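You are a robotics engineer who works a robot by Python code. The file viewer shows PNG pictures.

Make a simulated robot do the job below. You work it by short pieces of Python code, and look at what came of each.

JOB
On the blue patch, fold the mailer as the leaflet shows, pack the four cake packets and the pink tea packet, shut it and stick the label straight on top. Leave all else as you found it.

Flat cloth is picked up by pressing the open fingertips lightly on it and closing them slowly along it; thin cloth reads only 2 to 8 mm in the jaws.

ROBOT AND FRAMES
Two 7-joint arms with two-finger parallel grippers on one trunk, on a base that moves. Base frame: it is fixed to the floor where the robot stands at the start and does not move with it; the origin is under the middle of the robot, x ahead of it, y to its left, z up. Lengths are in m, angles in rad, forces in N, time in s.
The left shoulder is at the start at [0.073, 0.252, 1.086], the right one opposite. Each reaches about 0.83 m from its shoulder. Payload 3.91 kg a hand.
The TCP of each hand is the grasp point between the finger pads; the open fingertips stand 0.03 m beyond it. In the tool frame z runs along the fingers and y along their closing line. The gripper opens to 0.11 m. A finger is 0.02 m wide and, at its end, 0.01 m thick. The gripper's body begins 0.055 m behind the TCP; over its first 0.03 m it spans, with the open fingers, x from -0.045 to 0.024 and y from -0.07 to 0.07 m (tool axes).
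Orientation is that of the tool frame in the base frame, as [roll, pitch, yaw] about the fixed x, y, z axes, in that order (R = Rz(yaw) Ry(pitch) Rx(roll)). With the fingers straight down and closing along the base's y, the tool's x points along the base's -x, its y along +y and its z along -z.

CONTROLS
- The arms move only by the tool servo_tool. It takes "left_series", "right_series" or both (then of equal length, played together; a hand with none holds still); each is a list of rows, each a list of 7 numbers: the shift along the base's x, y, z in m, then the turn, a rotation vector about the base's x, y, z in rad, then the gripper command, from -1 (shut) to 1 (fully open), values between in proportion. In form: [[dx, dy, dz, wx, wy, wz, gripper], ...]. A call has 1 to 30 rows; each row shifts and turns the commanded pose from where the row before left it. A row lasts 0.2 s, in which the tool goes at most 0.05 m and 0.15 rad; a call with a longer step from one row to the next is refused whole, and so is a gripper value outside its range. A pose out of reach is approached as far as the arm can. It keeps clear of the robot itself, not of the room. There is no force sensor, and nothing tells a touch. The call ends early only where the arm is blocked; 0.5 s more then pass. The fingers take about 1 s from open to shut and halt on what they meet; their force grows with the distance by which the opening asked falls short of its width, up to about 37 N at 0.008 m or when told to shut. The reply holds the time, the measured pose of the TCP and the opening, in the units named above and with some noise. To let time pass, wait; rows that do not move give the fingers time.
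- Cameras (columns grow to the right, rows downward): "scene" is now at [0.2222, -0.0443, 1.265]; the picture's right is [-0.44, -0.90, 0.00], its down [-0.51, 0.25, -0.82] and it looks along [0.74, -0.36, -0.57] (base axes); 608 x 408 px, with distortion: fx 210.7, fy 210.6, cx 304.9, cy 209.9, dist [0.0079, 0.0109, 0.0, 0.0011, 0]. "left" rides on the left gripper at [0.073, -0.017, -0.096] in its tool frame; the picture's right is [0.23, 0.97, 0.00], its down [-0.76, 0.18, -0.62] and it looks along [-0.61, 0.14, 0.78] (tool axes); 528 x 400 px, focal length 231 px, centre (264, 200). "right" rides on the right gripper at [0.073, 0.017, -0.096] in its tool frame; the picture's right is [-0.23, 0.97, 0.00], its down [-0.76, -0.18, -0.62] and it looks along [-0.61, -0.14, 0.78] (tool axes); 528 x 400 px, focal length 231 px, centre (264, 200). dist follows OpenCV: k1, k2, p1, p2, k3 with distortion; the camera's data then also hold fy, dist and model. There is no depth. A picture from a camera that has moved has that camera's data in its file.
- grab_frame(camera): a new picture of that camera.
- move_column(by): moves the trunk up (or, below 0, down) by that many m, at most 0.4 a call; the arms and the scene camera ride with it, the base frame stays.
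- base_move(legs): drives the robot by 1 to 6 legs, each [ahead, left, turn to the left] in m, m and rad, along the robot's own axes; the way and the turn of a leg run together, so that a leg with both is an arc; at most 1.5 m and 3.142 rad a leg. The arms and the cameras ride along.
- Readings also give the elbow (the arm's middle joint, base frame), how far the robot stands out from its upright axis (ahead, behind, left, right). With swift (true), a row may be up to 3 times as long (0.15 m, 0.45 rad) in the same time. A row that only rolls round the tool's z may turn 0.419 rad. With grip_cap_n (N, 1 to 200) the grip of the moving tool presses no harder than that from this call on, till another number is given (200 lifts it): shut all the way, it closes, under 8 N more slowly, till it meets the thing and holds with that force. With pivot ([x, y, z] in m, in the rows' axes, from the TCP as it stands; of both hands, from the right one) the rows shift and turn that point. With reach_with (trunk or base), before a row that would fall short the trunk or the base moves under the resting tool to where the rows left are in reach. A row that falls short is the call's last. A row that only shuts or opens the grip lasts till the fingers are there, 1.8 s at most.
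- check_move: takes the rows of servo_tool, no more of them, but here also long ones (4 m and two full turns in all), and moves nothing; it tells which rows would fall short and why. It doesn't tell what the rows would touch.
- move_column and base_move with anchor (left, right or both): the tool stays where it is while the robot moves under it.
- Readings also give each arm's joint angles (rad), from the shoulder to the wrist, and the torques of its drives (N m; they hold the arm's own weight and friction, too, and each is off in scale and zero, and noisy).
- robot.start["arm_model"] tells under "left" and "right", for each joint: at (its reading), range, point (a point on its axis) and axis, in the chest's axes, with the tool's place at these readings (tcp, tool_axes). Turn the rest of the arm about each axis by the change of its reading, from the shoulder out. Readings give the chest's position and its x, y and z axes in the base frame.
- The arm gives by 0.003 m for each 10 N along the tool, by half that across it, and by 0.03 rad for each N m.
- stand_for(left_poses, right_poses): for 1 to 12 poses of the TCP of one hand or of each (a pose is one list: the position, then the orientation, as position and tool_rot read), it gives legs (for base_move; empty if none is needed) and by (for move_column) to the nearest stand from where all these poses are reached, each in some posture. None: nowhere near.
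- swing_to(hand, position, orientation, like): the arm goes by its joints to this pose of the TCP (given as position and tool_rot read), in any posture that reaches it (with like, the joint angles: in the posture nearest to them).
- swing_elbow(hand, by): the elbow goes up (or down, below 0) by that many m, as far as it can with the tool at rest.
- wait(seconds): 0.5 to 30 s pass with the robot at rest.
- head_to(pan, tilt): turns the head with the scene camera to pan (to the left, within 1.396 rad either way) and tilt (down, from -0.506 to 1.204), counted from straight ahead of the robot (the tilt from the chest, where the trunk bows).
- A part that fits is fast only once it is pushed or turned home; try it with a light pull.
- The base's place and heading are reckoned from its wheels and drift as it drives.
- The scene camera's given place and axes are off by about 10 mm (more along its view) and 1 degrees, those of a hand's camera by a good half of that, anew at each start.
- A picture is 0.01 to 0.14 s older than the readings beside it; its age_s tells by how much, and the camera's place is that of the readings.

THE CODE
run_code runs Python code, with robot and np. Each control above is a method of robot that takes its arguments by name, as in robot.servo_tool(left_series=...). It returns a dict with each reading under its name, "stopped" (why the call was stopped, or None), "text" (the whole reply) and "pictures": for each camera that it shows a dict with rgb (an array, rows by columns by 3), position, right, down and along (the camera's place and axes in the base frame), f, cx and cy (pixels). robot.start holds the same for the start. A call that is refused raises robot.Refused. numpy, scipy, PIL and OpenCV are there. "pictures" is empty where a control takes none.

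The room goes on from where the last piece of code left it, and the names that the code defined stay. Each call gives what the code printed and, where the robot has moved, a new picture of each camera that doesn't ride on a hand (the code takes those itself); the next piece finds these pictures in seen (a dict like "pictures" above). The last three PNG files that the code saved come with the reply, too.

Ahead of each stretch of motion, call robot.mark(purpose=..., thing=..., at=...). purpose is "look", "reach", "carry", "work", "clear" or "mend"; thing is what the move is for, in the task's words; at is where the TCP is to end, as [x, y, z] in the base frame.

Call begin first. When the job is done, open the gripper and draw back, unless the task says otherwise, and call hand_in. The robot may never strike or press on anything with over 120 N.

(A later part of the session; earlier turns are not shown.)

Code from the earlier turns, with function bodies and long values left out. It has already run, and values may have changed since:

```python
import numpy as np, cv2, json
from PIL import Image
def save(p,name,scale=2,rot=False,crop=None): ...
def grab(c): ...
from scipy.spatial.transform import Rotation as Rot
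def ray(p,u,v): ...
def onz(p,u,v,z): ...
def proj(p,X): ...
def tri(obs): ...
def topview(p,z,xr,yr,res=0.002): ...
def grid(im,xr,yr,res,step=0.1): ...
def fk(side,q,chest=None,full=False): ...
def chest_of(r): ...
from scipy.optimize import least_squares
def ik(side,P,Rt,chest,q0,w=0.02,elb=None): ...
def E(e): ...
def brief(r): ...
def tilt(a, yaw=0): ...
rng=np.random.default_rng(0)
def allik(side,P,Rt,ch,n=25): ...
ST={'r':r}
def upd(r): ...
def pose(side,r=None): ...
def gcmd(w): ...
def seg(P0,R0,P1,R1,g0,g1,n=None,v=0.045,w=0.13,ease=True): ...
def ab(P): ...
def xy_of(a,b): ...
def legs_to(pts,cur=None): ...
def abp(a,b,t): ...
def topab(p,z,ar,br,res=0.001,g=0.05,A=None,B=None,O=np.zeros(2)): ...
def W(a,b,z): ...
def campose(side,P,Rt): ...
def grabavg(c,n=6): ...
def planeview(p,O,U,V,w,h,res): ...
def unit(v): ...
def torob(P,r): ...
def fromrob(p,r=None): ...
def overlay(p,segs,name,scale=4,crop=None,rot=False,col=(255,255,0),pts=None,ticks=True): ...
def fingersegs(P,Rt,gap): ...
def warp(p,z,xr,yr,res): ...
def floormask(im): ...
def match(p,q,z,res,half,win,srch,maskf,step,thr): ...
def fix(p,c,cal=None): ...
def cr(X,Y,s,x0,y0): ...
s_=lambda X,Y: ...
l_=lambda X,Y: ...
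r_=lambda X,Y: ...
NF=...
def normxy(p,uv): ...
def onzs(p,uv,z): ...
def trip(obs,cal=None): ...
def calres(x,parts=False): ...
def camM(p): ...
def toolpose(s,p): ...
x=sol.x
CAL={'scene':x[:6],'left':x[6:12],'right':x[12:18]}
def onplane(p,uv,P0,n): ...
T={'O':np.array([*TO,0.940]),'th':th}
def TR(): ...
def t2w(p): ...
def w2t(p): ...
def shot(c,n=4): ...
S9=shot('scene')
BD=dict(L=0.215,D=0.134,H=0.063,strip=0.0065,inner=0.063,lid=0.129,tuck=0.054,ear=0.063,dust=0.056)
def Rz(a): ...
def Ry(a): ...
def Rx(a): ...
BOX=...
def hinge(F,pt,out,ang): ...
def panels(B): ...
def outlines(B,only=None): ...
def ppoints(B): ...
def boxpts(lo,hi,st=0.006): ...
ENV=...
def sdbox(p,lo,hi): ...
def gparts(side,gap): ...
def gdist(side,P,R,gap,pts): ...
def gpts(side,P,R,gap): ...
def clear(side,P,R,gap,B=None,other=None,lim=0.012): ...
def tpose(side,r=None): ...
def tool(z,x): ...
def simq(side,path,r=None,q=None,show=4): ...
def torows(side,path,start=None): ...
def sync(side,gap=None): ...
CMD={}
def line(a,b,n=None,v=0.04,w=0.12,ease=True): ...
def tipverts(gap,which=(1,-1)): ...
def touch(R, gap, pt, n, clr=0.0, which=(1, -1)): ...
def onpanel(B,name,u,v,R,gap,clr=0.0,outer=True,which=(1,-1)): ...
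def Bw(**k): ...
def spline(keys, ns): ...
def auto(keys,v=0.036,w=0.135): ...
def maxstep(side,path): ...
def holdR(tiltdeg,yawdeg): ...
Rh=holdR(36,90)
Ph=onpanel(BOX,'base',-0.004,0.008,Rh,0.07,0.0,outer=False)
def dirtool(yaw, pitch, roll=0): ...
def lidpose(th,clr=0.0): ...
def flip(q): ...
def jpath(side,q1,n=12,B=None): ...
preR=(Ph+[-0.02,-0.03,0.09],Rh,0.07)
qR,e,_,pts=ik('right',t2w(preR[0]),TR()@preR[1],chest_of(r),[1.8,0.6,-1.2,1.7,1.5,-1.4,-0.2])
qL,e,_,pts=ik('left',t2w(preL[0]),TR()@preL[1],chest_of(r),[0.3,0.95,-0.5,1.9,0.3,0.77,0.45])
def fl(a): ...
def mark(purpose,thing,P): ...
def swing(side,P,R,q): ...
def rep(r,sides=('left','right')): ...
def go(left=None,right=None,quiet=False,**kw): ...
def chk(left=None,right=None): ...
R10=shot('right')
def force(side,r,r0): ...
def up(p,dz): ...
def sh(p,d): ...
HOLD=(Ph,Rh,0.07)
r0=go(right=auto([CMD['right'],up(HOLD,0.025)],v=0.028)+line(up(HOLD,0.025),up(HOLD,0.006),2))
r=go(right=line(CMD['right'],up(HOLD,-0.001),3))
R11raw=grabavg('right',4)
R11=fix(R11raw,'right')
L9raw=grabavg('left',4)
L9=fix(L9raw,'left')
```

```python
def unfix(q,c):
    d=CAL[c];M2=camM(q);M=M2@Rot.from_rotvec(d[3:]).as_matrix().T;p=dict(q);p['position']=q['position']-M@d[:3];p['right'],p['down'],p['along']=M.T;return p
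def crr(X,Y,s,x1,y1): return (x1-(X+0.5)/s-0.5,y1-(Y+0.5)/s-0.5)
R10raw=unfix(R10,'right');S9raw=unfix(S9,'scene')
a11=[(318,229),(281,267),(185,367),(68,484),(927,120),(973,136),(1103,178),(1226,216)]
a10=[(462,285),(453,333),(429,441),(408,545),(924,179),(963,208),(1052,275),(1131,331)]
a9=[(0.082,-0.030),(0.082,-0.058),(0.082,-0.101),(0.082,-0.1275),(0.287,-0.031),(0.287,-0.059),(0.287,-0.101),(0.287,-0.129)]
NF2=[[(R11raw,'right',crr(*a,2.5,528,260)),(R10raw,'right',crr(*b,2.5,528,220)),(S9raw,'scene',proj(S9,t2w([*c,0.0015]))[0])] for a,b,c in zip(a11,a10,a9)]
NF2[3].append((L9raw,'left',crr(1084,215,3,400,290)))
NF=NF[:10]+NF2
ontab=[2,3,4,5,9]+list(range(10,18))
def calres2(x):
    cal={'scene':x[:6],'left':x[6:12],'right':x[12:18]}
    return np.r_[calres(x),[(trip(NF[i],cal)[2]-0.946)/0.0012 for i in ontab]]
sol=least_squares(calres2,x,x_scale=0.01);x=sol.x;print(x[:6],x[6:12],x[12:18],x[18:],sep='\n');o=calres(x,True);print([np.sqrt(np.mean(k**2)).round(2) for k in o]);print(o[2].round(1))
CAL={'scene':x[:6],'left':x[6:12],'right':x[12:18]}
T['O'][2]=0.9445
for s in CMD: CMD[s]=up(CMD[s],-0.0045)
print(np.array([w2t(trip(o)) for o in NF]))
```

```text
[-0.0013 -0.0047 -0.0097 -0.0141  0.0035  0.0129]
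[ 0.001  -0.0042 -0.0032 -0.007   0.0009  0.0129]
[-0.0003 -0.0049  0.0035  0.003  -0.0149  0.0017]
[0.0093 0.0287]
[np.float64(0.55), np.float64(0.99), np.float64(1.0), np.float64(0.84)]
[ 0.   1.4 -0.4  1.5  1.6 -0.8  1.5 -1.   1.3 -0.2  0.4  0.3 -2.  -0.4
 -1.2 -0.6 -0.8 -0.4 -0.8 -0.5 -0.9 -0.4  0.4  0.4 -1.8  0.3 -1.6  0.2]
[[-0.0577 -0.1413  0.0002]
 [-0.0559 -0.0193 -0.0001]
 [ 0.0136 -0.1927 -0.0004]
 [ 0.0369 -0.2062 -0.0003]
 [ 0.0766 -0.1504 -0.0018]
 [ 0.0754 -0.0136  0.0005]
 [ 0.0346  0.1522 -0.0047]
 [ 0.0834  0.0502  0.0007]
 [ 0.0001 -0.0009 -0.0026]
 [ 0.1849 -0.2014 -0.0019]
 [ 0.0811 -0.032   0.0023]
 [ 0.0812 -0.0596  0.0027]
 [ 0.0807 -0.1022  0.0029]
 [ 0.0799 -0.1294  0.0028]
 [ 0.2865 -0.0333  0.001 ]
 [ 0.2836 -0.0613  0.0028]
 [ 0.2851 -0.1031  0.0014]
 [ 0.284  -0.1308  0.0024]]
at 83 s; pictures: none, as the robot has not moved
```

```python
BOX.update(x=0.183,y=-0.081)
preL=(np.array([-0.075,0.16,-0.045]),dirtool(-45,10),0.11)
qL,e,_,pts=ik('left',t2w(preL[0]),TR()@preL[1],chest_of(ST['r']),qL);jpath('left',qL,8)
LP=lidpose(0,0.015)
mark('reach','mailer lid (from below)',LP[0])
try: r=swing('left',preL[0],preL[1],qL)
except robot.Refused as e: print(e)
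pathL=auto([CMD['left'],(LP[0]+[-0.05,0.03,-0.015],dirtool(-55,25),0.03),(LP[0],LP[1],0.0)],v=0.03)
for i,p in enumerate(pathL): print(i,clear('left',*p,BOX,lim=0.02),end=' | ')
chk(left=pathL)
```

```text
0.0 [-0.084  0.103  0.106] [-0.01  0.   -1.  ] 
0.12 [-0.13   0.076  0.078] [-0.36 -0.24 -0.9 ] 
0.25 [-0.168  0.054  0.076] [-0.61 -0.47 -0.64] 
0.38 [-0.184  0.039  0.091] [-0.69 -0.67 -0.27] 
0.5 [-0.174  0.037  0.106] [-0.58 -0.81  0.09] 
0.62 [-0.144  0.048  0.106] [-0.31 -0.88  0.36] 
0.75 [-0.108  0.074  0.08 ] [ 0.06 -0.88  0.48] 
0.88 [-0.08   0.112  0.028] [ 0.42 -0.81  0.4 ] 
1.0 [-0.075  0.16  -0.045] [ 0.7  -0.7   0.17] 
it found no way there; nothing moved
0  | 1  | 2  | 3  | 4  | 5  | 6  | 7  | 8  | 9  | 10  | 11  | 12  | 13  | 14  | 15  | 16  | 17  | 18 tip/lid:15.6 tip/dustL:18.3 | left hand would fall short: row 2, 3, 4, 5, 6, 7, 8, 9, 10, 11, 12, 13, 14, 15, 16 (row 2: joint 4 at its end (1 is at the shoulder); short by 0.01 m and 0.07 rad; another posture of the arm reaches the last pose; with reach_with the robot looks for a place from which the rows are in reach)
at 83 s; pictures: scene
```

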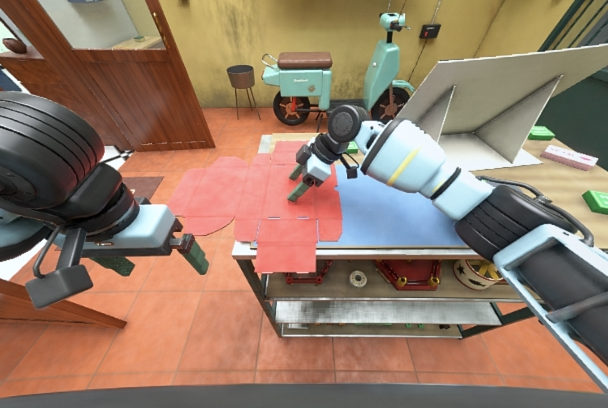

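```python
ch=chest_of(ST['r'])
for P,R in [((0.0,0.25,0.10),dirtool(-45,-10)),((0.0,0.27,0.08),dirtool(-30,-20)),((-0.02,0.27,0.08),dirtool(-60,-10))]:
    q,e,e2,pts=ik('left',t2w(P),TR()@R,ch,[0.8,1.1,-0.6,2.1,0.3,0.0,0.6]);print(P,q.round(2),round(e,4),w2t(pts[3]));jpath('left',q,4)
```

```text
(0.0, 0.25, 0.1) [ 0.91  1.86 -1.01  2.16  0.66  0.52  0.71] 0.0 [-0.3848  0.4557  0.2945]
0.0 [-0.084  0.103  0.106] [-0.01  0.   -1.  ] 
0.25 [-0.161  0.09   0.096] [-0.53 -0.41 -0.74] 
0.5 [-0.157  0.079  0.142] [-0.5  -0.84 -0.21] 
0.75 [-0.071  0.124  0.155] [ 0.1  -0.99  0.06] 
1.0 [0.   0.25 0.1 ] [ 0.7  -0.7  -0.17] 
(0.0, 0.27, 0.08) [ 1.31  1.87 -1.33  2.28  0.76  0.1   0.66] 0.0001 [-0.4171  0.4555  0.2758]
0.0 [-0.084  0.103  0.106] [-0.01  0.   -1.  ] 
0.25 [-0.163  0.071  0.108] [-0.5  -0.46 -0.73] 
0.5 [-0.145  0.051  0.165] [-0.38 -0.91 -0.19] 
0.75 [-0.04   0.113  0.169] [ 0.33 -0.94  0.02] 
1.0 [0.   0.27 0.08] [ 0.81 -0.47 -0.34] 
(-0.02, 0.27, 0.08) [ 0.72  1.82 -0.89  1.95  0.35  0.87  0.91] 0.0 [-0.3661  0.4576  0.2885]
0.0 [-0.084  0.103  0.106] [-0.01  0.   -1.  ] 
0.25 [-0.144  0.108  0.08 ] [-0.52 -0.35 -0.78] 
0.5 [-0.147  0.114  0.099] [-0.55 -0.77 -0.34] 
0.75 [-0.087  0.16   0.107] [-0.08 -0.99 -0.07] 
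1.0 [-0.02  0.27  0.08] [ 0.49 -0.85 -0.17]
at 83 s; pictures: none, as the robot has not moved
```

```python
P,R=np.array([-0.03,0.27,0.08]),dirtool(-60,-10)
q,e,e2,pts=ik('left',t2w(P),TR()@R,ch,[0.72,1.82,-0.89,1.95,0.35,0.87,0.91])
try:
    r=swing('left',P,R,q)
    pathL=auto([CMD['left'],(np.array([-0.045,0.19,-0.03]),dirtool(-58,10),0.03),(LP[0]+[-0.055,0.04,-0.02],dirtool(-60,27),0.0),(LP[0],LP[1],0.0)],v=0.034)
    for i,p in enumerate(pathL): print(i,clear('left',*p,BOX,lim=0.025),end=' | ')
    print(maxstep('left',pathL));chk(left=pathL)
except robot.Refused as e: print(e)
```

```text
t 87.0 stopped: None chest z 1.1792
  left [-0.0301  0.2692  0.0799] d [ 54.6 167.  -27.6] dR [-0.724 -1.269 -0.873] gap 0.1101 q [ 0.74  1.84 -0.94  1.97  0.37  0.88  0.88]
  right [ 0.1763 -0.1021  0.0326] d [ 0.3 -1.7  6.5] dR [ 0.003 -0.003  0.   ] gap 0.0702 q [ 1.66  0.23 -1.13  1.19  1.56 -1.29 -0.74]
0  | 1  | 2  | 3  | 4  | 5  | 6  | 7  | 8  | 9  | 10  | 11 tip/table:22.8 tip/back:23.7 tip/lid:15.6 tip/dustL:18.3 | (np.float64(0.034), np.float64(0.075), 12)
every row is in reach
at 87 s; pictures: scene
```

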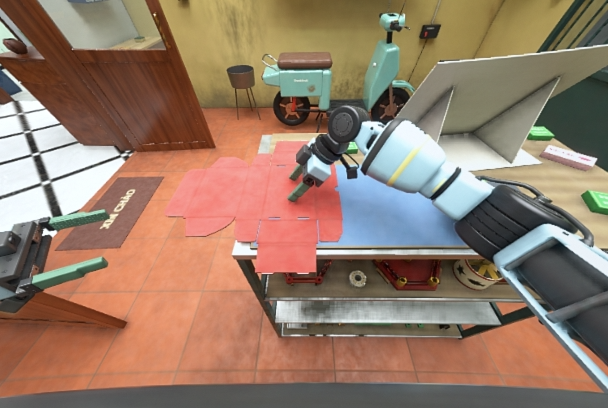

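```python
r0=go(left=pathL)
mark('work','mailer back wall (fold up)',lidpose(110)[0])
arc=[lidpose(t) for t in (0,6,14,24,34,44,52,56)]
r=go(left=arc);print(force('left',r,r0))
def view(B,c='scene',name='a.png',scale=4,crop=None,rot=None,only=None,n=3):
    p=shot(c,n)
    if crop is None: crop=(170,50,430,300) if c=='scene' else (0,0,528,290)
    overlay(p,outlines(B,only) if B is not None else [],name,scale if c=='scene' else min(scale,2.2),crop,rot=(c!='scene') if rot is None else rot);return p
p=view(Bw(back=56),scale=3.5);p=view(Bw(back=56),'right','b.png')
```

```text
t 89.8 stopped: None chest z 1.1792
  left [ 0.0922  0.0869 -0.0387] d [-1.3 -2.8  0.2] dR [-0.001 -0.001 -0.003] gap 0.0 q [ 0.94  0.78 -1.12  1.34  0.44  1.16  0.54]
t 91.8 stopped: None chest z 1.1792
  left [0.0909 0.066  0.0617] d [-0.6  1.   0.2] dR [ 0.002  0.001 -0.002] gap 0.0 q [ 1.26  1.13 -1.24  1.9   0.31  0.43  0.85]
(array([ 0.3, -1.9, -4.3]), array([ 1.32, -0.83,  2.93, -0.01,  0.03,  0.66,  0.09]))
at 92 s; pictures: scene, a.png, b.png
```

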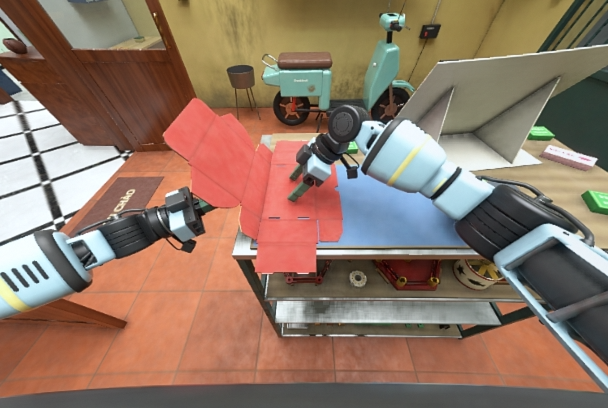

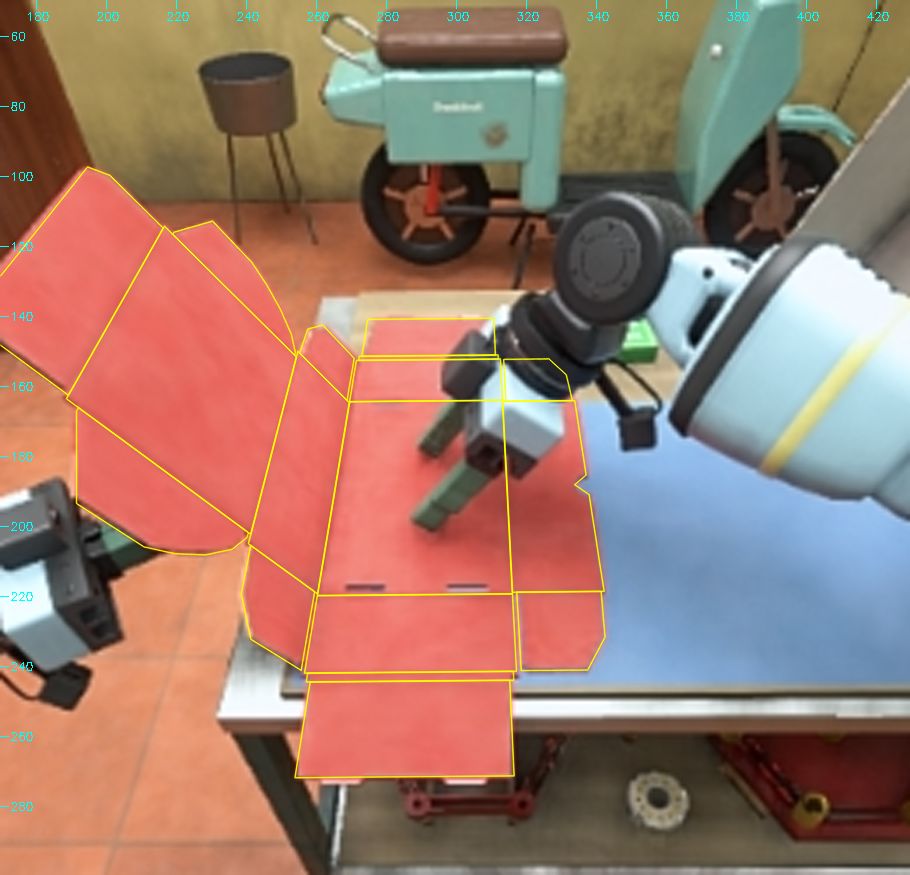

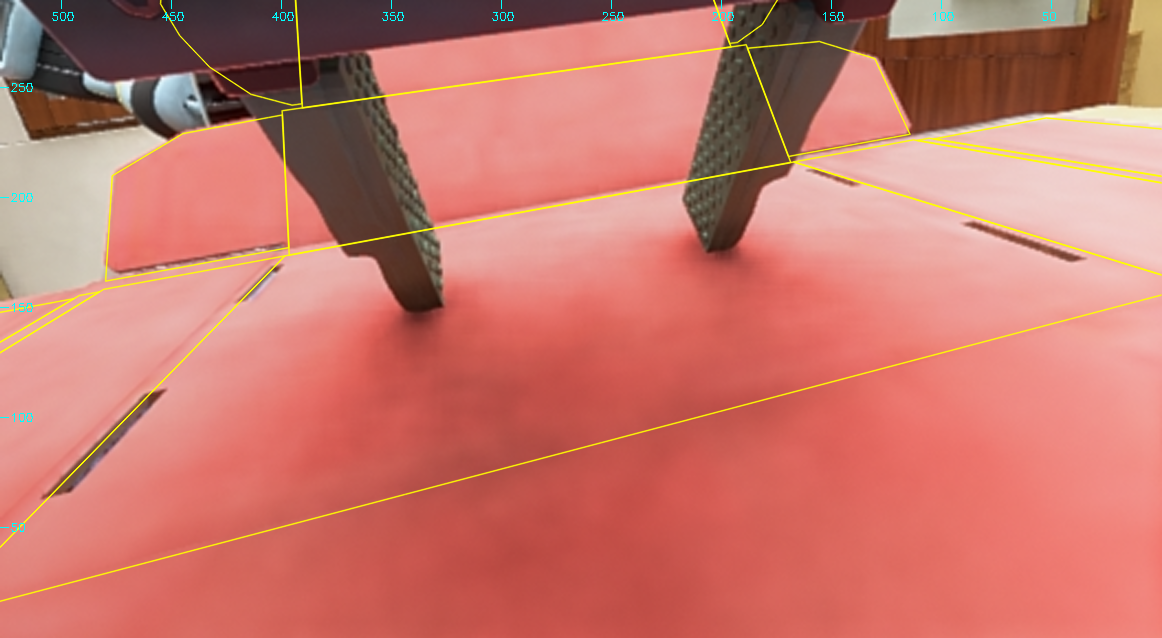

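```python
arc=[lidpose(t) for t in (62,72,84,96,106,113,116,116)]
back=[lidpose(t) for t in (112,104,94,84,74,68)]
chk(left=arc+back)
r=go(left=arc+back)
p=view(Bw(back=90),scale=3.5);PS=p
```

```text
every row is in reach
t 94.9 stopped: None chest z 1.1781
  left [0.0912 0.0493 0.0749] d [-0.3 -1.   0.3] dR [-0.002 -0.    -0.003] gap 0.0 q [ 1.4   1.14 -1.33  1.97  0.13  0.29  1.09]
at 95 s; pictures: scene, a.png
```

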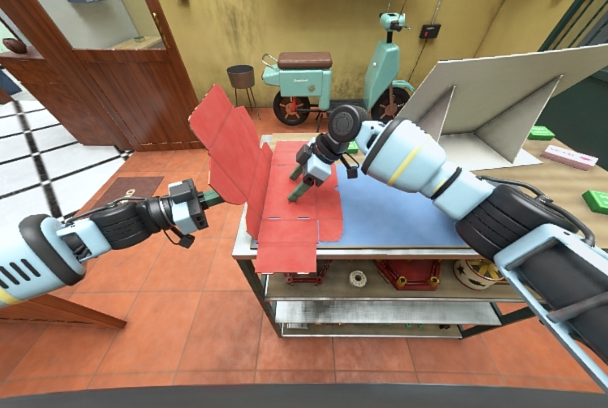

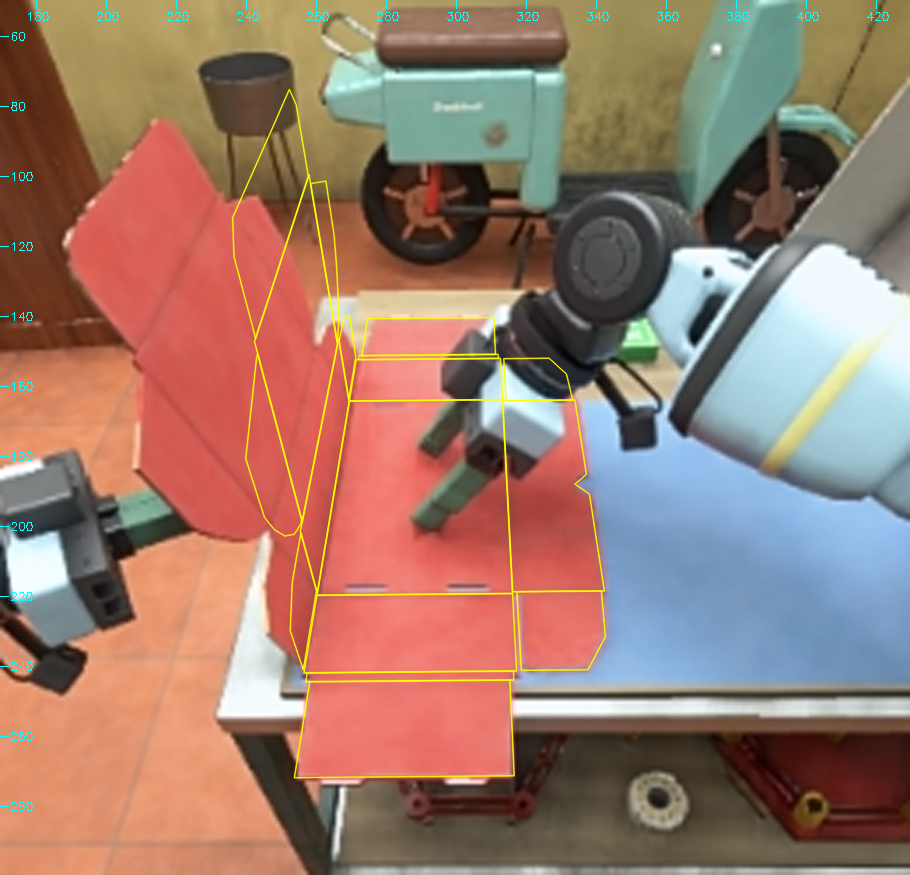

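```python
def corner(B,name,i):
    (O,F),p=panels(B)[name];return t2w(O+F@[*p[i],0])
print([(a,proj(PS,corner(Bw(back=a),'tuck',1)).round(1)[0].tolist(),proj(PS,corner(Bw(back=a),'tuck',4)).round(1)[0].tolist()) for a in (66,68,70,72)], cr(158,120,3.5,170,50),cr(66,250,3.5,170,50))
r=go(left=[lidpose(t) for t in (64,58,52,46,42)])
p=view(Bw(back=42),scale=3,crop=(130,50,400,300));PS=p
```

```text
[(66, [213.3, 89.8], [181.9, 134.9]), (68, [216.2, 88.3], [185.6, 133.1]), (70, [219.2, 86.8], [189.5, 131.4]), (72, [222.3, 85.5], [193.6, 129.8])] (214.78571428571428, 83.92857142857143) (188.5, 121.07142857142857)
t 96.4 stopped: None chest z 1.1781
  left [0.0913 0.076  0.0422] d [-0.4 -2.5 -0.7] dR [ 0.    -0.002 -0.001] gap 0.0 q [ 1.04  1.06 -1.06  1.8   0.3   0.58  0.78]
at 96 s; pictures: scene, a.png
```

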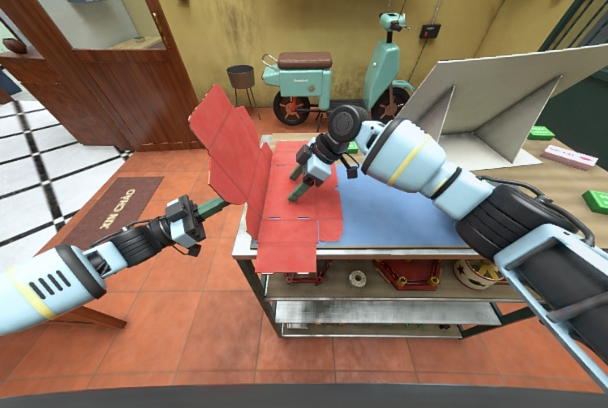

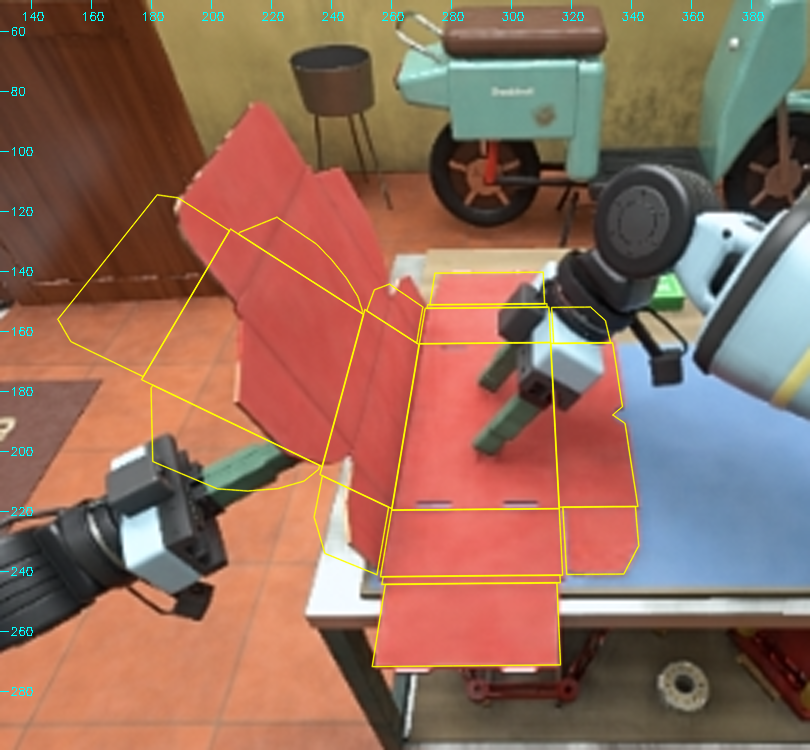

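```python
Rh2=holdR(41,90);H2=(onpanel(BOX,'base',-0.058,0.0,Rh2,0.07,0.0,outer=False),Rh2,0.07)
for t in (120,130,140,145): print(t,'R:',clear('right',*H2,Bw(back=t),lim=0.03),' L:',clear('left',*lidpose(t),Bw(back=t),other=H2,lim=0.02))
pathR=[up(CMD['right'],0.008),up(CMD['right'],0.016)]+line(up(CMD['right'],0.016),up(H2,0.010),3)+[up(H2,0.003),up(H2,-0.002),up(H2,-0.003)]
arc=[lidpose(t) for t in (44,48,52,56,60,63,66,68,74,84,96,108,120,130,137,140,140,140,140)]
back=[lidpose(t) for t in (136,128,116,104,92,80,72)]
chk(left=arc+back,right=pathR+[pathR[-1]]*(len(arc+back)-len(pathR)))
```

```text
120 R: tip/table:2.9 finger/table:23.3 cam/table:24.3 tip/base:1.3 finger/base:28.1 tip/front:2.5 finger/front:22.5  L: tip/back:10.3 tip/lid:0.4 tip/dustL:8.8
130 R: tip/table:2.9 finger/table:23.3 cam/table:24.3 tip/base:1.3 finger/base:28.1 tip/front:2.5 finger/front:22.5  L: tip/back:9.8 tip/lid:0.8 tip/dustL:8.7
140 R: tip/table:2.9 finger/table:23.3 cam/table:24.3 tip/base:1.3 finger/base:28.1 tip/front:2.5 finger/front:22.5 body/lid:14.1 body/tuck:10.0 wrist/tuck:13.9  L: tip/back:9.1 tip/lid:1.2 tip/dustL:8.4
145 R: tip/table:2.9 finger/table:23.3 cam/table:24.3 tip/base:1.3 finger/base:28.1 tip/front:2.5 finger/front:22.5 body/lid:-2.3 body/tuck:-10.4 wrist/tuck:18.2 body/dustL:28.0 body/dustR:28.0  L: tip/back:8.7 tip/lid:1.4 tip/dustL:8.3
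every row is in reach
at 96 s; pictures: scene
```

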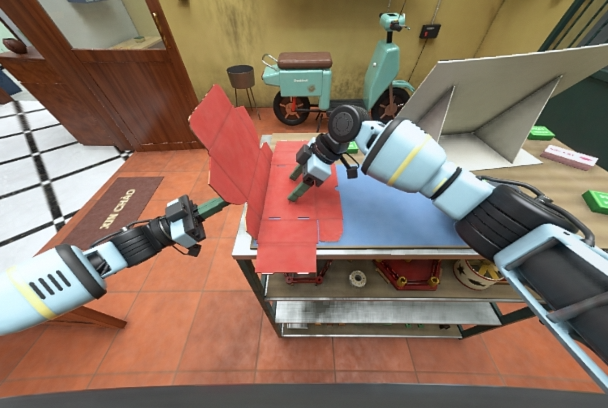

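```python
mark('work','mailer back wall (crease it past upright)',lidpose(140)[0])
r=go(left=arc,right=pathR)
p=view(Bw(back=140),scale=3,name='b.png',crop=(180,50,420,300))
r=go(left=back)
PS=view(Bw(back=90),scale=3,crop=(180,50,420,300))
```

```text
t 100.3 stopped: None chest z 1.1781
  left [ 0.0931 -0.0491  0.0763] d [-1.3  3.4 -0. ] dR [0.006 0.    0.003] gap 0.0 q [ 2.6   0.55 -2.48  2.02  0.19 -0.02  1.71]
  right [ 0.1827 -0.1585  0.0317] d [-0.3 -0.5  4.1] dR [ 0.001 -0.004  0.004] gap 0.0702 q [ 1.59  0.36 -1.04  1.24  1.62 -1.31 -0.86]
t 102.2 stopped: None chest z 1.1781
  left [0.091  0.0448 0.0784] d [-0.4 -0.   0.2] dR [ 0.002  0.004 -0.   ] gap 0.0 q [ 1.47  1.14 -1.38  1.99  0.04  0.25  1.21]
at 102 s; pictures: scene, b.png, a.png
```

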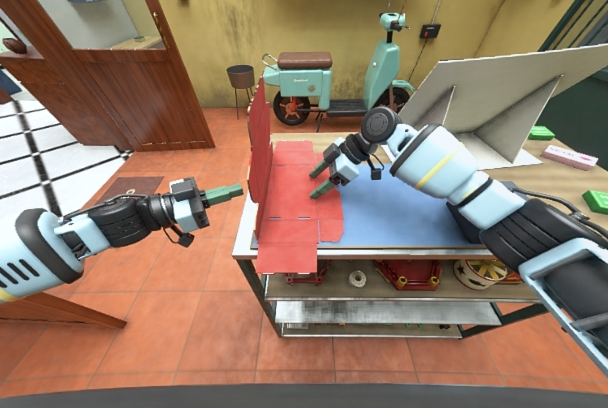

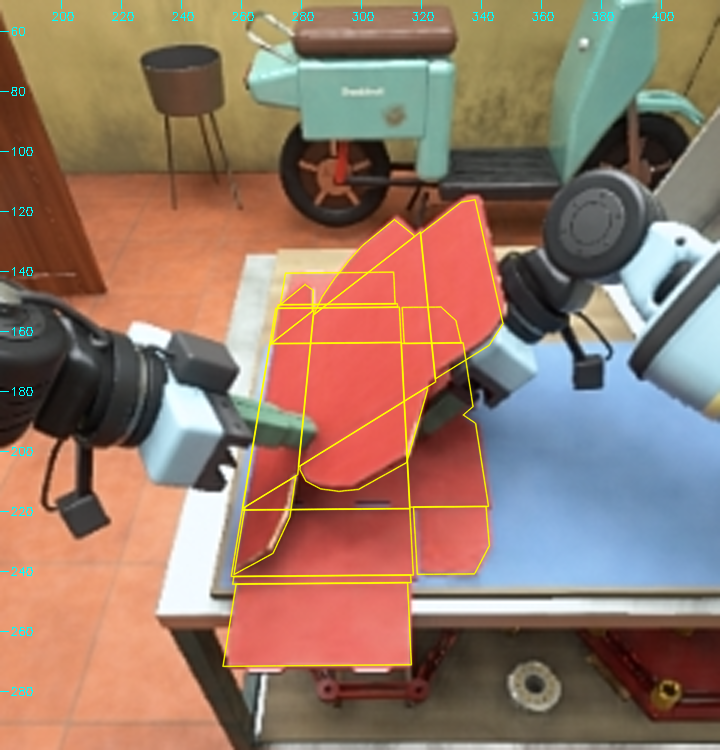

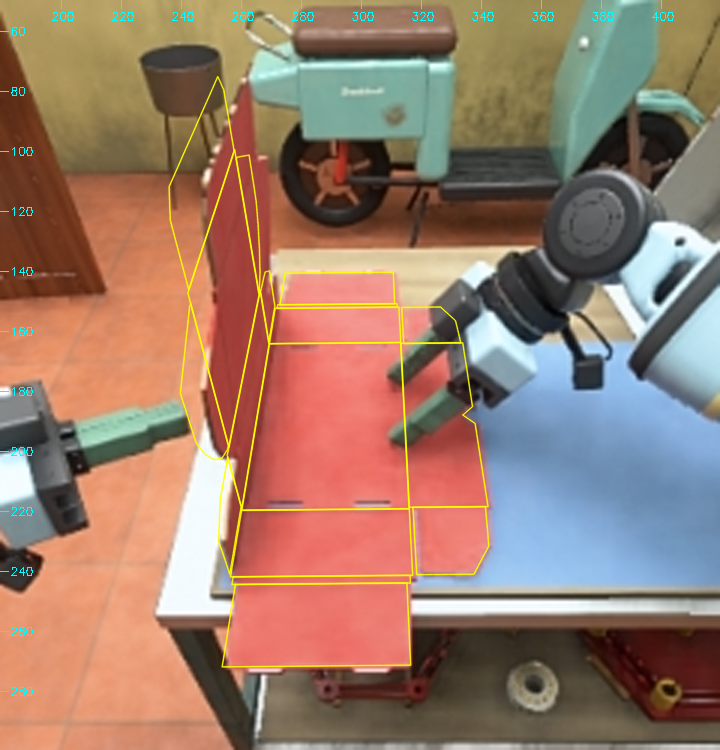

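```python
BOX['back']=95
def holder(B,X,Y,tiltdeg,gap=0.07,press=0.003,dyaw=0):
    R=holdR(tiltdeg,B['yaw']+dyaw);return up((onpanel(B,'base',X,Y,R,gap,0.0,outer=False),R,gap),-press)
H3=holder(BOX,0.010,-0.022,34)
pathR=[up(CMD['right'],0.008),up(CMD['right'],0.014)]+line(up(CMD['right'],0.014),up(H3,0.012),3)+[up(H3,0.005),up(H3,0.001),H3]
from scipy.interpolate import PchipInterpolator as PC
kk=[0,4,10,16,20];kx=PC(kk,[0.183,0.115,0.088,0.076,0.074]);ky=PC(kk,[-0.081,-0.10,-0.122,-0.13,-0.13]);kw=PC(kk,[90,80,45,11,0]);kt=PC(kk,[34,32,22,13,10])
Bs=[Bw(x=float(kx(i)),y=float(ky(i)),yaw=float(kw(i))) for i in range(1,21)]
drag=[holder(B,0.010,-0.022,float(kt(i+1))) for i,B in enumerate(Bs)]
print(maxstep('right',pathR+drag));simq('right',pathR+drag,show=7)
ENV['cake4']=boxpts((0.343,-0.295,0),(0.405,-0.232,0.02))
from scipy.spatial import cKDTree
WL=(np.array([-0.07,0.17,0.06]),dirtool(-50,-20),0.0)
for i,(B,h) in enumerate(zip(Bs,drag)):
    if i%3==1:
        pp=np.concatenate(list(ppoints(B).values()))
        print(i,{k:round(cKDTree(ENV[k]).query(pp)[0].min(),3) for k in ('cake4','leaflet','disp')},clear('right',*h,B,lim=0.02),'L',clear('left',*WL,B,lim=0.04))
pathL=line(CMD['left'],WL,8)
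chk(left=pathL+[WL]*20,right=pathR+drag)
```

```text
(np.float64(0.03), np.float64(0.12), 28)
0 [ 1.6   0.35 -1.04  1.24  1.62 -1.31 -0.84] err 0.0 0.0 elb [-0.06 -0.47  0.12]
7 [ 1.71  0.1  -1.13  0.94  1.54 -1.33 -0.84] err 0.0 0.0 elb [-0.04 -0.38  0.15]
14 [ 1.64  0.38 -1.2   1.67  1.23 -1.35  0.07] err 0.0 0.0 elb [-0.06 -0.47  0.13]
21 [ 1.67  0.31 -1.23  1.76  1.08 -1.7   0.95] err 0.0 0.0 elb [-0.05 -0.45  0.14]
27 [ 1.65  0.26 -1.2   1.71  1.11 -1.84  1.3 ] err 0.0 0.0 elb [-0.05 -0.43  0.13]
1 {'cake4': np.float64(0.044), 'leaflet': np.float64(0.163), 'disp': np.float64(0.23)} tip/table:0.5 tip/base:-0.7 L 
4 {'cake4': np.float64(0.02), 'leaflet': np.float64(0.133), 'disp': np.float64(0.206)} tip/table:-0.4 tip/base:-0.7 L 
7 {'cake4': np.float64(0.033), 'leaflet': np.float64(0.094), 'disp': np.float64(0.16)} tip/table:-0.9 tip/base:-0.8 L 
10 {'cake4': np.float64(0.059), 'leaflet': np.float64(0.06), 'disp': np.float64(0.131)} tip/table:-0.4 tip/base:-0.9 L 
13 {'cake4': np.float64(0.127), 'leaflet': np.float64(0.062), 'disp': np.float64(0.091)} tip/table:-1.2 tip/base:-1.2 L 
16 {'cake4': np.float64(0.179), 'leaflet': np.float64(0.067), 'disp': np.float64(0.091)} tip/table:-0.7 tip/base:-1.4 L 
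19 {'cake4': np.float64(0.202), 'leaflet': np.float64(0.092), 'disp': np.float64(0.095)} tip/table:-0.9 tip/base:-1.5 body/lid:18.9 body/dustR:19.9 L 
every row is in reach
at 102 s; pictures: scene
```

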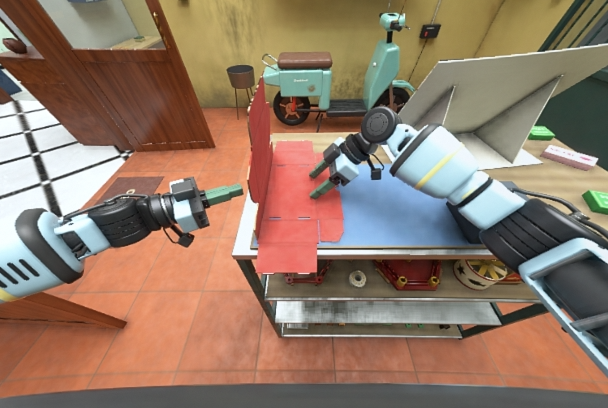

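```python
mark('carry','mailer blank (turn its front wall to the edge of the patch)',drag[-1][0])
r=go(left=pathL,right=pathR+drag[:5])
PS=view(Bs[4],scale=3,crop=(190,60,400,340))
```

```text
t 105.2 stopped: None chest z 1.1781
  left [-0.0704  0.1703  0.0585] d [-0.4  0.3 -1.5] dR [0.002 0.    0.   ] gap 0.0 q [ 1.31  1.85 -1.44  2.45  0.22  0.2   0.97]
  right [ 0.1278 -0.1124  0.0339] d [-0.6  1.9  4.5] dR [ 0.004 -0.     0.004] gap 0.0702 q [ 1.64  0.36 -1.19  1.57  1.36 -1.28 -0.22]
at 105 s; pictures: scene, a.png
```

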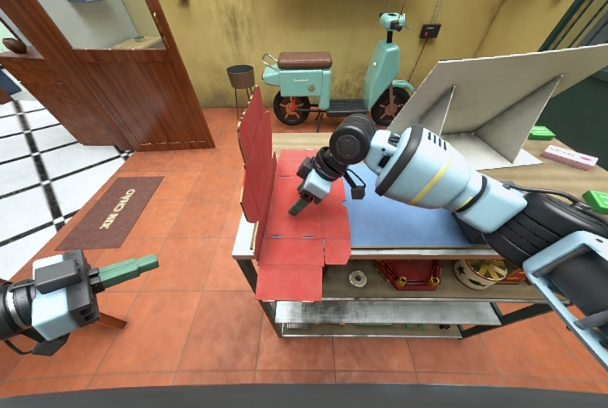

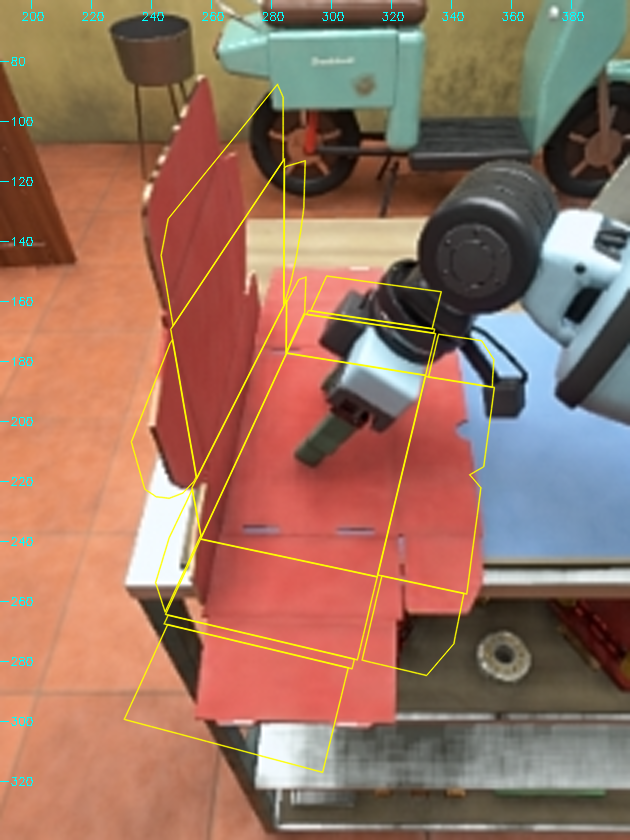

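```python
from scipy.optimize import minimize
def redmask(p):
    f=cv2.GaussianBlur(p['rgb'].astype(np.float32),(0,0),0.4);R_,G_,B_c=f[...,0],f[...,1],f[...,2]
    a=np.clip(((R_-G_)/(R_+10)-0.13)/0.16,0,1);b=np.clip((0.26-(G_-B_c)/(R_-B_c+8))/0.14,0,1);return a*b*np.clip((R_-45)/30,0,1)
def render(p,polys,ss=2):
    H,Wd=p['rgb'].shape[:2];m=np.zeros((H*ss,Wd*ss),np.uint8)
    for s in polys:
        s=np.array(s);d=(s-p['position'])@p['along']
        if d.min()<0.015:
            o=[]
            for i in range(len(s)-1):
                if d[i]>=0.015:o.append(s[i])
                if (d[i]<0.015)!=(d[i+1]<0.015):o.append(s[i]+(s[i+1]-s[i])*(0.015-d[i])/(d[i+1]-d[i]))
            if len(o)<3: continue
            s=np.array(o)
        uv=np.clip((proj(p,s)+0.5)*ss-0.5,-2e4,2e4);cv2.fillPoly(m,[np.round(uv*16).astype(np.int32)],255,cv2.LINE_AA,4)
    return cv2.resize(m,(Wd,H),interpolation=cv2.INTER_AREA).astype(np.float32)/255
def occl(p,r=None):
    r=r or ST['r'];H,Wd=p['rgb'].shape[:2];m=np.zeros((H,Wd),np.uint8)
    for s in ('left','right'):
        P,R=pose(s,r);hs=[P+boxpts(*b,0.02)@R.T for bs in gparts(s,r[s+'_finger_gap']).values() for b in bs]
        w=P-R[:,2]*0.19;sp=rng.normal(size=(60,3));sp*=0.062/np.linalg.norm(sp,axis=1)[:,None];hs.append(np.r_[w+sp,np.array(r[s+'_elbow'])+sp])
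        for h in hs:
            d=(h-p['position'])@p['along'];h=h[d>0.35*np.linalg.norm(h-p['position'],axis=1)]
            if len(h)>3 and np.linalg.norm(h-p['position'],axis=1).min()>0.025: cv2.fillPoly(m,[cv2.convexHull(np.clip(proj(p,h),-3000,3000).astype(np.int32))],1)
    return cv2.dilate(m,np.ones((5,5),np.uint8))
def fit(ps,B,keys,verbose=True):
    sc=np.array([0.004 if k in('x','y','z') else (2.0 if k in('yaw','roll','pitch') else 4.0) for k in keys]);x0=np.array([B[k] for k in keys],float)
    for sig in (3.0,0.7):
        D=[]
        for p in ps:
            m=redmask(p);near=cv2.dilate((render(p,outlines({**B,**dict(zip(keys,x0))}))>0.1).astype(np.uint8),np.ones((31,31) if sig>1 else (11,11),np.uint8))
            D.append((p,m,(near*(1-occl(p,p.get('r')))).astype(np.float32)))
        def f(z):
            o=outlines({**B,**dict(zip(keys,x0+z*sc))})
            return np.concatenate([cv2.GaussianBlur((render(p,o)-m)*w,(0,0),sig)[w>0] for p,m,w in D]+[z*0.15])
        def jac(z): return np.stack([(f(z+e*0.15)-f(z-e*0.15))/0.3 for e in np.eye(len(z))],1)
        s=least_squares(f,np.zeros(len(keys)),jac,max_nfev=12,loss='soft_l1',f_scale=0.3);x0=x0+s.x*sc
    out={k:round(float(v),4 if k in('x','y','z') else 1) for k,v in zip(keys,x0)}
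    if verbose: print(out)
    return {**B,**out}
BOX=fit([PS],Bw(x=0.128,y=-0.09,yaw=88,back=92),['x','y','yaw','back'])
overlay(PS,outlines(BOX),'a.png',3,(190,60,400,340));Image.fromarray((redmask(PS)*255).astype(np.uint8)).save('b.png')
```

```text
code51:5: RuntimeWarning: divide by zero encountered in divide
  a=np.clip(((R_-G_)/(R_+10)-0.13)/0.16,0,1);b=np.clip((0.26-(G_-B_c)/(R_-B_c+8))/0.14,0,1);return a*b*np.clip((R_-45)/30,0,1)
{'x': 0.1283, 'y': -0.0956, 'yaw': 88.7, 'back': 90.6}
at 105 s; pictures: a.png, b.png
```

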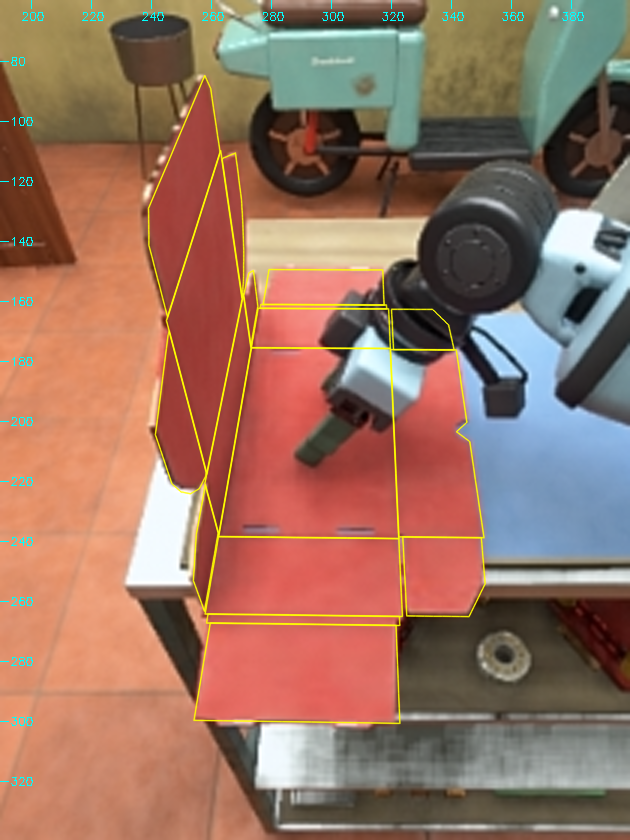

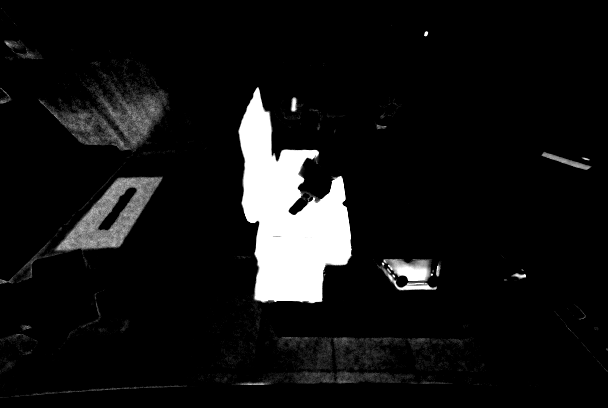

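```python
def lidgrip(B,Y=0.045,depth=0.064,gap=0.0,dz=0.0):
    O,F=panels(B)['tuck'][0];R=tool(-F[:,0],F[:,1]);return (O+F@[BD['tuck']-depth+0.0303,Y,0]+[0,0,dz],R,gap)
G0=lidgrip(BOX,gap=0.05);print(G0[0],G0[1].round(2))
pathL=auto([CMD['left'],(np.array([-0.03,0.12,0.21]),dirtool(-35,-50),0.03),up(G0,0.085),up(G0,0.05)],v=0.036)+line(up(G0,0.05),G0,3)
PARK=(np.array([0.02,-0.25,0.085]),holdR(22,20),0.07)
pathR=auto([CMD['right'],up(CMD['right'],0.02),PARK],v=0.03,w=0.11)
print(maxstep('left',pathL),maxstep('right',pathR))
for i,p in enumerate(pathL): 
    c=clear('left',*p,BOX,lim=0.02)
    if c: print(i,c)
ql=simq('left',pathL,show=6)
BF=Bw(x=0.074,y=-0.13,yaw=0)
kk=[0,5,11,16];kx=PC(kk,[BOX['x'],0.097,0.08,0.074]);ky=PC(kk,[BOX['y'],-0.112,-0.128,-0.13]);kw=PC(kk,[BOX['yaw'],65,22,0])
Bs=[Bw(x=float(kx(i)),y=float(ky(i)),yaw=float(kw(i))) for i in range(1,17)]
carry=[lidgrip(B,dz=0.002 if i<15 else 0) for i,B in enumerate(Bs)];simq('left',carry,q=ql[-1][0],show=5)
for i,B in enumerate(Bs):
    if i%3==0:
        pp=np.concatenate(list(ppoints(B).values()));print(i,[round(cKDTree(ENV[k]).query(pp)[0].min(),3).item() for k in ('cake4','leaflet')],clear('right',*PARK,B,other=carry[i],lim=0.03))
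chk(left=pathL,right=pathR+[pathR[-1]]*(len(pathL)-len(pathR)))
```

```text
[ 0.0848 -0.0298  0.2131] [[-1.    0.02  0.  ]
 [ 0.02  1.    0.01]
 [-0.    0.01 -1.  ]]
(np.float64(0.04), np.float64(0.13), 16) (np.float64(0.035), np.float64(0.11), 10)
8 tip/tuck:14.5
9 tip/tuck:10.5
15 body/tuck:18.3
0 [ 0.9   1.96 -0.9   2.51  0.23  0.14  1.2 ] err 0.0033 0.016 elb [-0.4   0.44  0.33]
6 [ 0.36  2.57  0.26  2.18 -0.4   0.62  3.  ] err 0.0149 0.173 elb [-0.32  0.3   0.51]
12 [-0.08  2.57  0.54  1.77 -0.18  0.9   3.  ] err 0.0733 0.756 elb [-0.21  0.3   0.47]
15 [-0.15  2.57  0.51  1.83 -0.18  0.79  3.  ] err 0.0689 0.734 elb [-0.19  0.3   0.46]
0 [-0.16  2.57  0.55  1.81 -0.24  0.85  3.  ] err 0.0681 0.703 elb [-0.19  0.3   0.45]
5 [-0.37  2.57  0.92  1.65 -0.66  1.16  3.  ] err 0.0583 0.48 elb [-0.15  0.29  0.42]
10 [-0.79  2.57  1.54  1.65 -1.25  1.45  3.  ] err 0.0556 0.267 elb [-0.09  0.29  0.33]
15 [-0.82  2.57  1.57  1.68 -1.3   1.39  2.69] err 0.0695 0.326 elb [-0.09  0.29  0.32]
0 [0.049, 0.154] 
3 [0.03, 0.123] 
6 [0.03, 0.077] 
9 [0.094, 0.065] 
12 [0.164, 0.059] 
15 [0.202, 0.092] 
left hand would fall short: row 1, 2, 3, 4, 5, 6, 7, 8, 9 (row 1: joint 4 at its end (1 is at the shoulder); short by 0.013 m and 0.035 rad; another posture of the arm reaches the last pose; with reach_with the robot looks for a place from which the rows are in reach)
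at 105 s; pictures: scene
```

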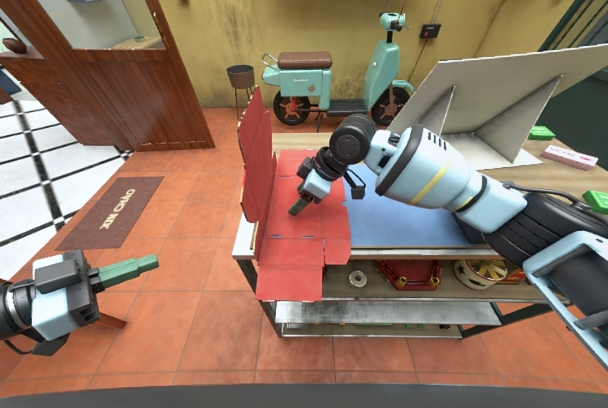

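```python
for g in (up(G0,0.06),G0,carry[-1]):
    q,e,e2,pts=ik('left',t2w(g[0]),TR()@g[1],ch,[2.2,0.7,-1.8,1.7,1.7,-1.7,1.2]);print(q.round(2),round(e,4),w2t(pts[3]))
pathL=auto([CMD['left'],(np.array([-0.01,0.13,0.10]),dirtool(-40,-48),0.015),(np.array([0.04,0.08,0.23]),holdR(15,-15),0.04),(G0[0]+[-0.005,0.02,0.082],G0[1],0.05),up(G0,0.055)],v=0.036)+line(up(G0,0.055),G0,3)
print(maxstep('left',pathL))
for i,p in enumerate(pathL): 
    c=clear('left',*p,BOX,lim=0.02)
    if c: print(i,c)
ql=simq('left',pathL,show=3)
chk(left=pathL,right=pathR+[pathR[-1]]*(len(pathL)-len(pathR)))
chk(left=pathL+carry[1::2])
```

```text
[ 2.44  0.35 -1.53  1.38  1.96 -1.85  1.07] 0.0 [-0.0753  0.2156  0.3709]
[ 2.35  0.39 -1.57  1.51  1.91 -1.74  1.11] 0.0 [-0.0675  0.23    0.343 ]
[ 2.28  0.15 -1.51  1.13  1.79 -1.79 -0.56] 0.0 [-0.0465  0.1519  0.3281]
(np.float64(0.034), np.float64(0.13), 17)
11 tip/tuck:15.0
12 tip/tuck:18.3
16 body/tuck:18.3
0 [ 0.81  1.87 -0.88  2.49  0.24  0.05  1.12] err 0.0001 0.001 elb [-0.38  0.45  0.3 ]
3 [ 0.16  2.41 -0.04  2.46  0.62 -0.08  1.41] err 0.0 0.0 elb [-0.28  0.35  0.46]
6 [ 0.12  2.46  0.43  2.23  2.07 -0.67  0.52] err 0.0 0.0 elb [-0.26  0.33  0.47]
9 [-0.13  2.57  0.87  1.83  2.24 -1.25  0.7 ] err 0.0 0.0 elb [-0.2   0.29  0.47]
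12 [-0.62  2.57  1.57  1.6   2.03 -1.7   1.06] err 0.0327 0.153 elb [-0.11  0.28  0.38]
15 [-0.75  2.57  1.57  1.69  1.93 -1.6   1.12] err 0.0335 0.159 elb [-0.1   0.29  0.34]
16 [-0.78  2.57  1.57  1.71  1.9  -1.59  1.13] err 0.0318 0.151 elb [-0.09  0.29  0.34]
left hand would fall short: row 12, 13, 14 (row 12: joint 2 at its end (1 is at the shoulder); short by 0.024 m and 0.07 rad; another posture of the arm reaches the last pose; with reach_with the robot looks for a place from which the rows are in reach)
left hand would fall short: row 12, 13, 14, 15, 16, 17, 18, 19, 20, 21, 22, 23, 24, 25 (row 12: joint 2 at its end (1 is at the shoulder); short by 0.024 m and 0.07 rad; another posture of the arm reaches the last pose; with reach_with the robot looks for a place from which the rows are in reach)
at 105 s; pictures: scene
```

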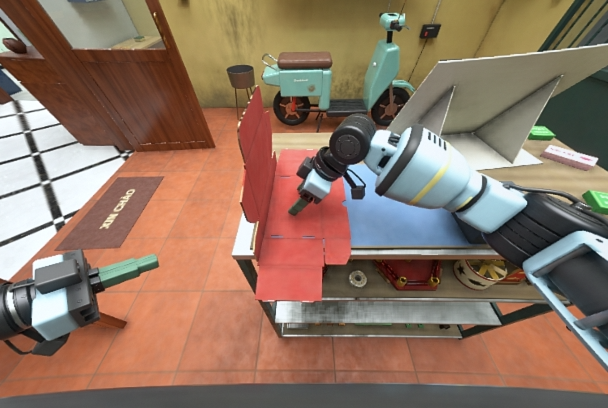

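```python
preL=(G0[0]+[0,0.0,0.085],G0[1],0.0)
qL,e,e2,pts=ik('left',t2w(preL[0]),TR()@preL[1],ch,[2.44,0.35,-1.53,1.38,1.96,-1.85,1.07]);print(qL,e)
jpath('left',qL,10)
```

```text
[ 2.4714  0.3221 -1.5144  1.3124  1.9811 -1.8931  1.0415] 2.4283020043681893e-06
0.0 [-0.071  0.17   0.058] [ 0.6  -0.72 -0.34] 
0.1 [0.002 0.19  0.056] [ 0.73 -0.59 -0.35] 
0.2 [0.065 0.201 0.058] [ 0.79 -0.47 -0.39] 
0.3 [0.119 0.201 0.064] [ 0.81 -0.37 -0.46] 
0.4 [0.159 0.187 0.075] [ 0.78 -0.3  -0.55] 
0.5 [0.186 0.162 0.094] [ 0.7  -0.26 -0.66] 
0.6 [0.197 0.128 0.122] [ 0.6  -0.23 -0.77] 
0.7 [0.191 0.087 0.157] [ 0.46 -0.21 -0.86] 
0.8 [0.169 0.045 0.2  ] [ 0.31 -0.17 -0.94] tip/lid:7.2 finger/lid:17.9 tip/tuck:9.0 finger/tuck:7.1 body/tuck:15.9 cam/tuck:35.3 tip/dustR:38.0
0.9 [0.132 0.005 0.247] [ 0.15 -0.1  -0.98] tip/lid:36.8 tip/tuck:18.5 finger/tuck:19.1
1.0 [ 0.084 -0.031  0.298] [-0.    0.01 -1.  ]
at 105 s; pictures: none, as the robot has not moved
```

```python
for k1,k2 in [((0.03,0.15,0.07),(0.09,0.09,0.18)),((0.05,0.16,0.065),(0.11,0.10,0.17)),((0.07,0.17,0.06),(0.13,0.11,0.17))]:
    pathL=auto([CMD['left'],(np.array(k1),dirtool(-33,-38),0.01),(np.array(k2),holdR(24,-15),0.03),(G0[0]+[0.003,0.035,0.08],holdR(4,-4),0.05),up(G0,0.06)],v=0.038)+line(up(G0,0.06),G0,3)
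    print(maxstep('left',pathL),[(i,clear('left',*p,BOX,lim=0.018)) for i,p in enumerate(pathL) if clear('left',*p,BOX,lim=0.018)])
    ql=simq('left',pathL,show=0);print(ql[-1][0].round(2),max(k[1] for k in ql))
    chk(left=pathL+carry[1::2])
```

```text
(np.float64(0.043), np.float64(0.116), 18) [(12, 'tip/tuck:15.5'), (13, 'tip/tuck:13.5')]
[-0.78  2.57  1.57  1.71  1.9  -1.59  1.13] 0.03908774887859599
left hand would fall short: row 12, 13, 14, 15, 16, 17, 18, 19, 20, 21, 22, 23, 24, 25, 26 (row 12: joint 2 at its end (1 is at the shoulder); short by 0.013 m and 0.035 rad; another posture of the arm reaches the last pose; with reach_with the robot looks for a place from which the rows are in reach)
(np.float64(0.038), np.float64(0.116), 19) [(13, 'tip/tuck:15.5'), (14, 'tip/tuck:12.7')]
[-0.78  2.57  1.57  1.71  1.9  -1.59  1.13] 0.03908856237737552
left hand would fall short: row 13, 14, 15, 16, 17, 18, 19, 20, 21, 22, 23, 24, 25, 26, 27 (row 13: joint 2 at its end (1 is at the shoulder); short by 0.021 m and 0.052 rad; another posture of the arm reaches the last pose; with reach_with the robot looks for a place from which the rows are in reach)
(np.float64(0.044), np.float64(0.116), 19) [(13, 'tip/tuck:15.5'), (14, 'tip/tuck:12.9')]
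[-0.78  2.57  1.57  1.71  1.9  -1.59  1.13] 0.0390877815690247
left hand would fall short: row 13, 14, 15, 16, 17, 18, 19, 20, 21, 22, 23, 24, 25, 26, 27 (row 13: joint 2 at its end (1 is at the shoulder); short by 0.023 m and 0.052 rad; another posture of the arm reaches the last pose; with reach_with the robot looks for a place from which the rows are in reach)
at 105 s; pictures: scene
```

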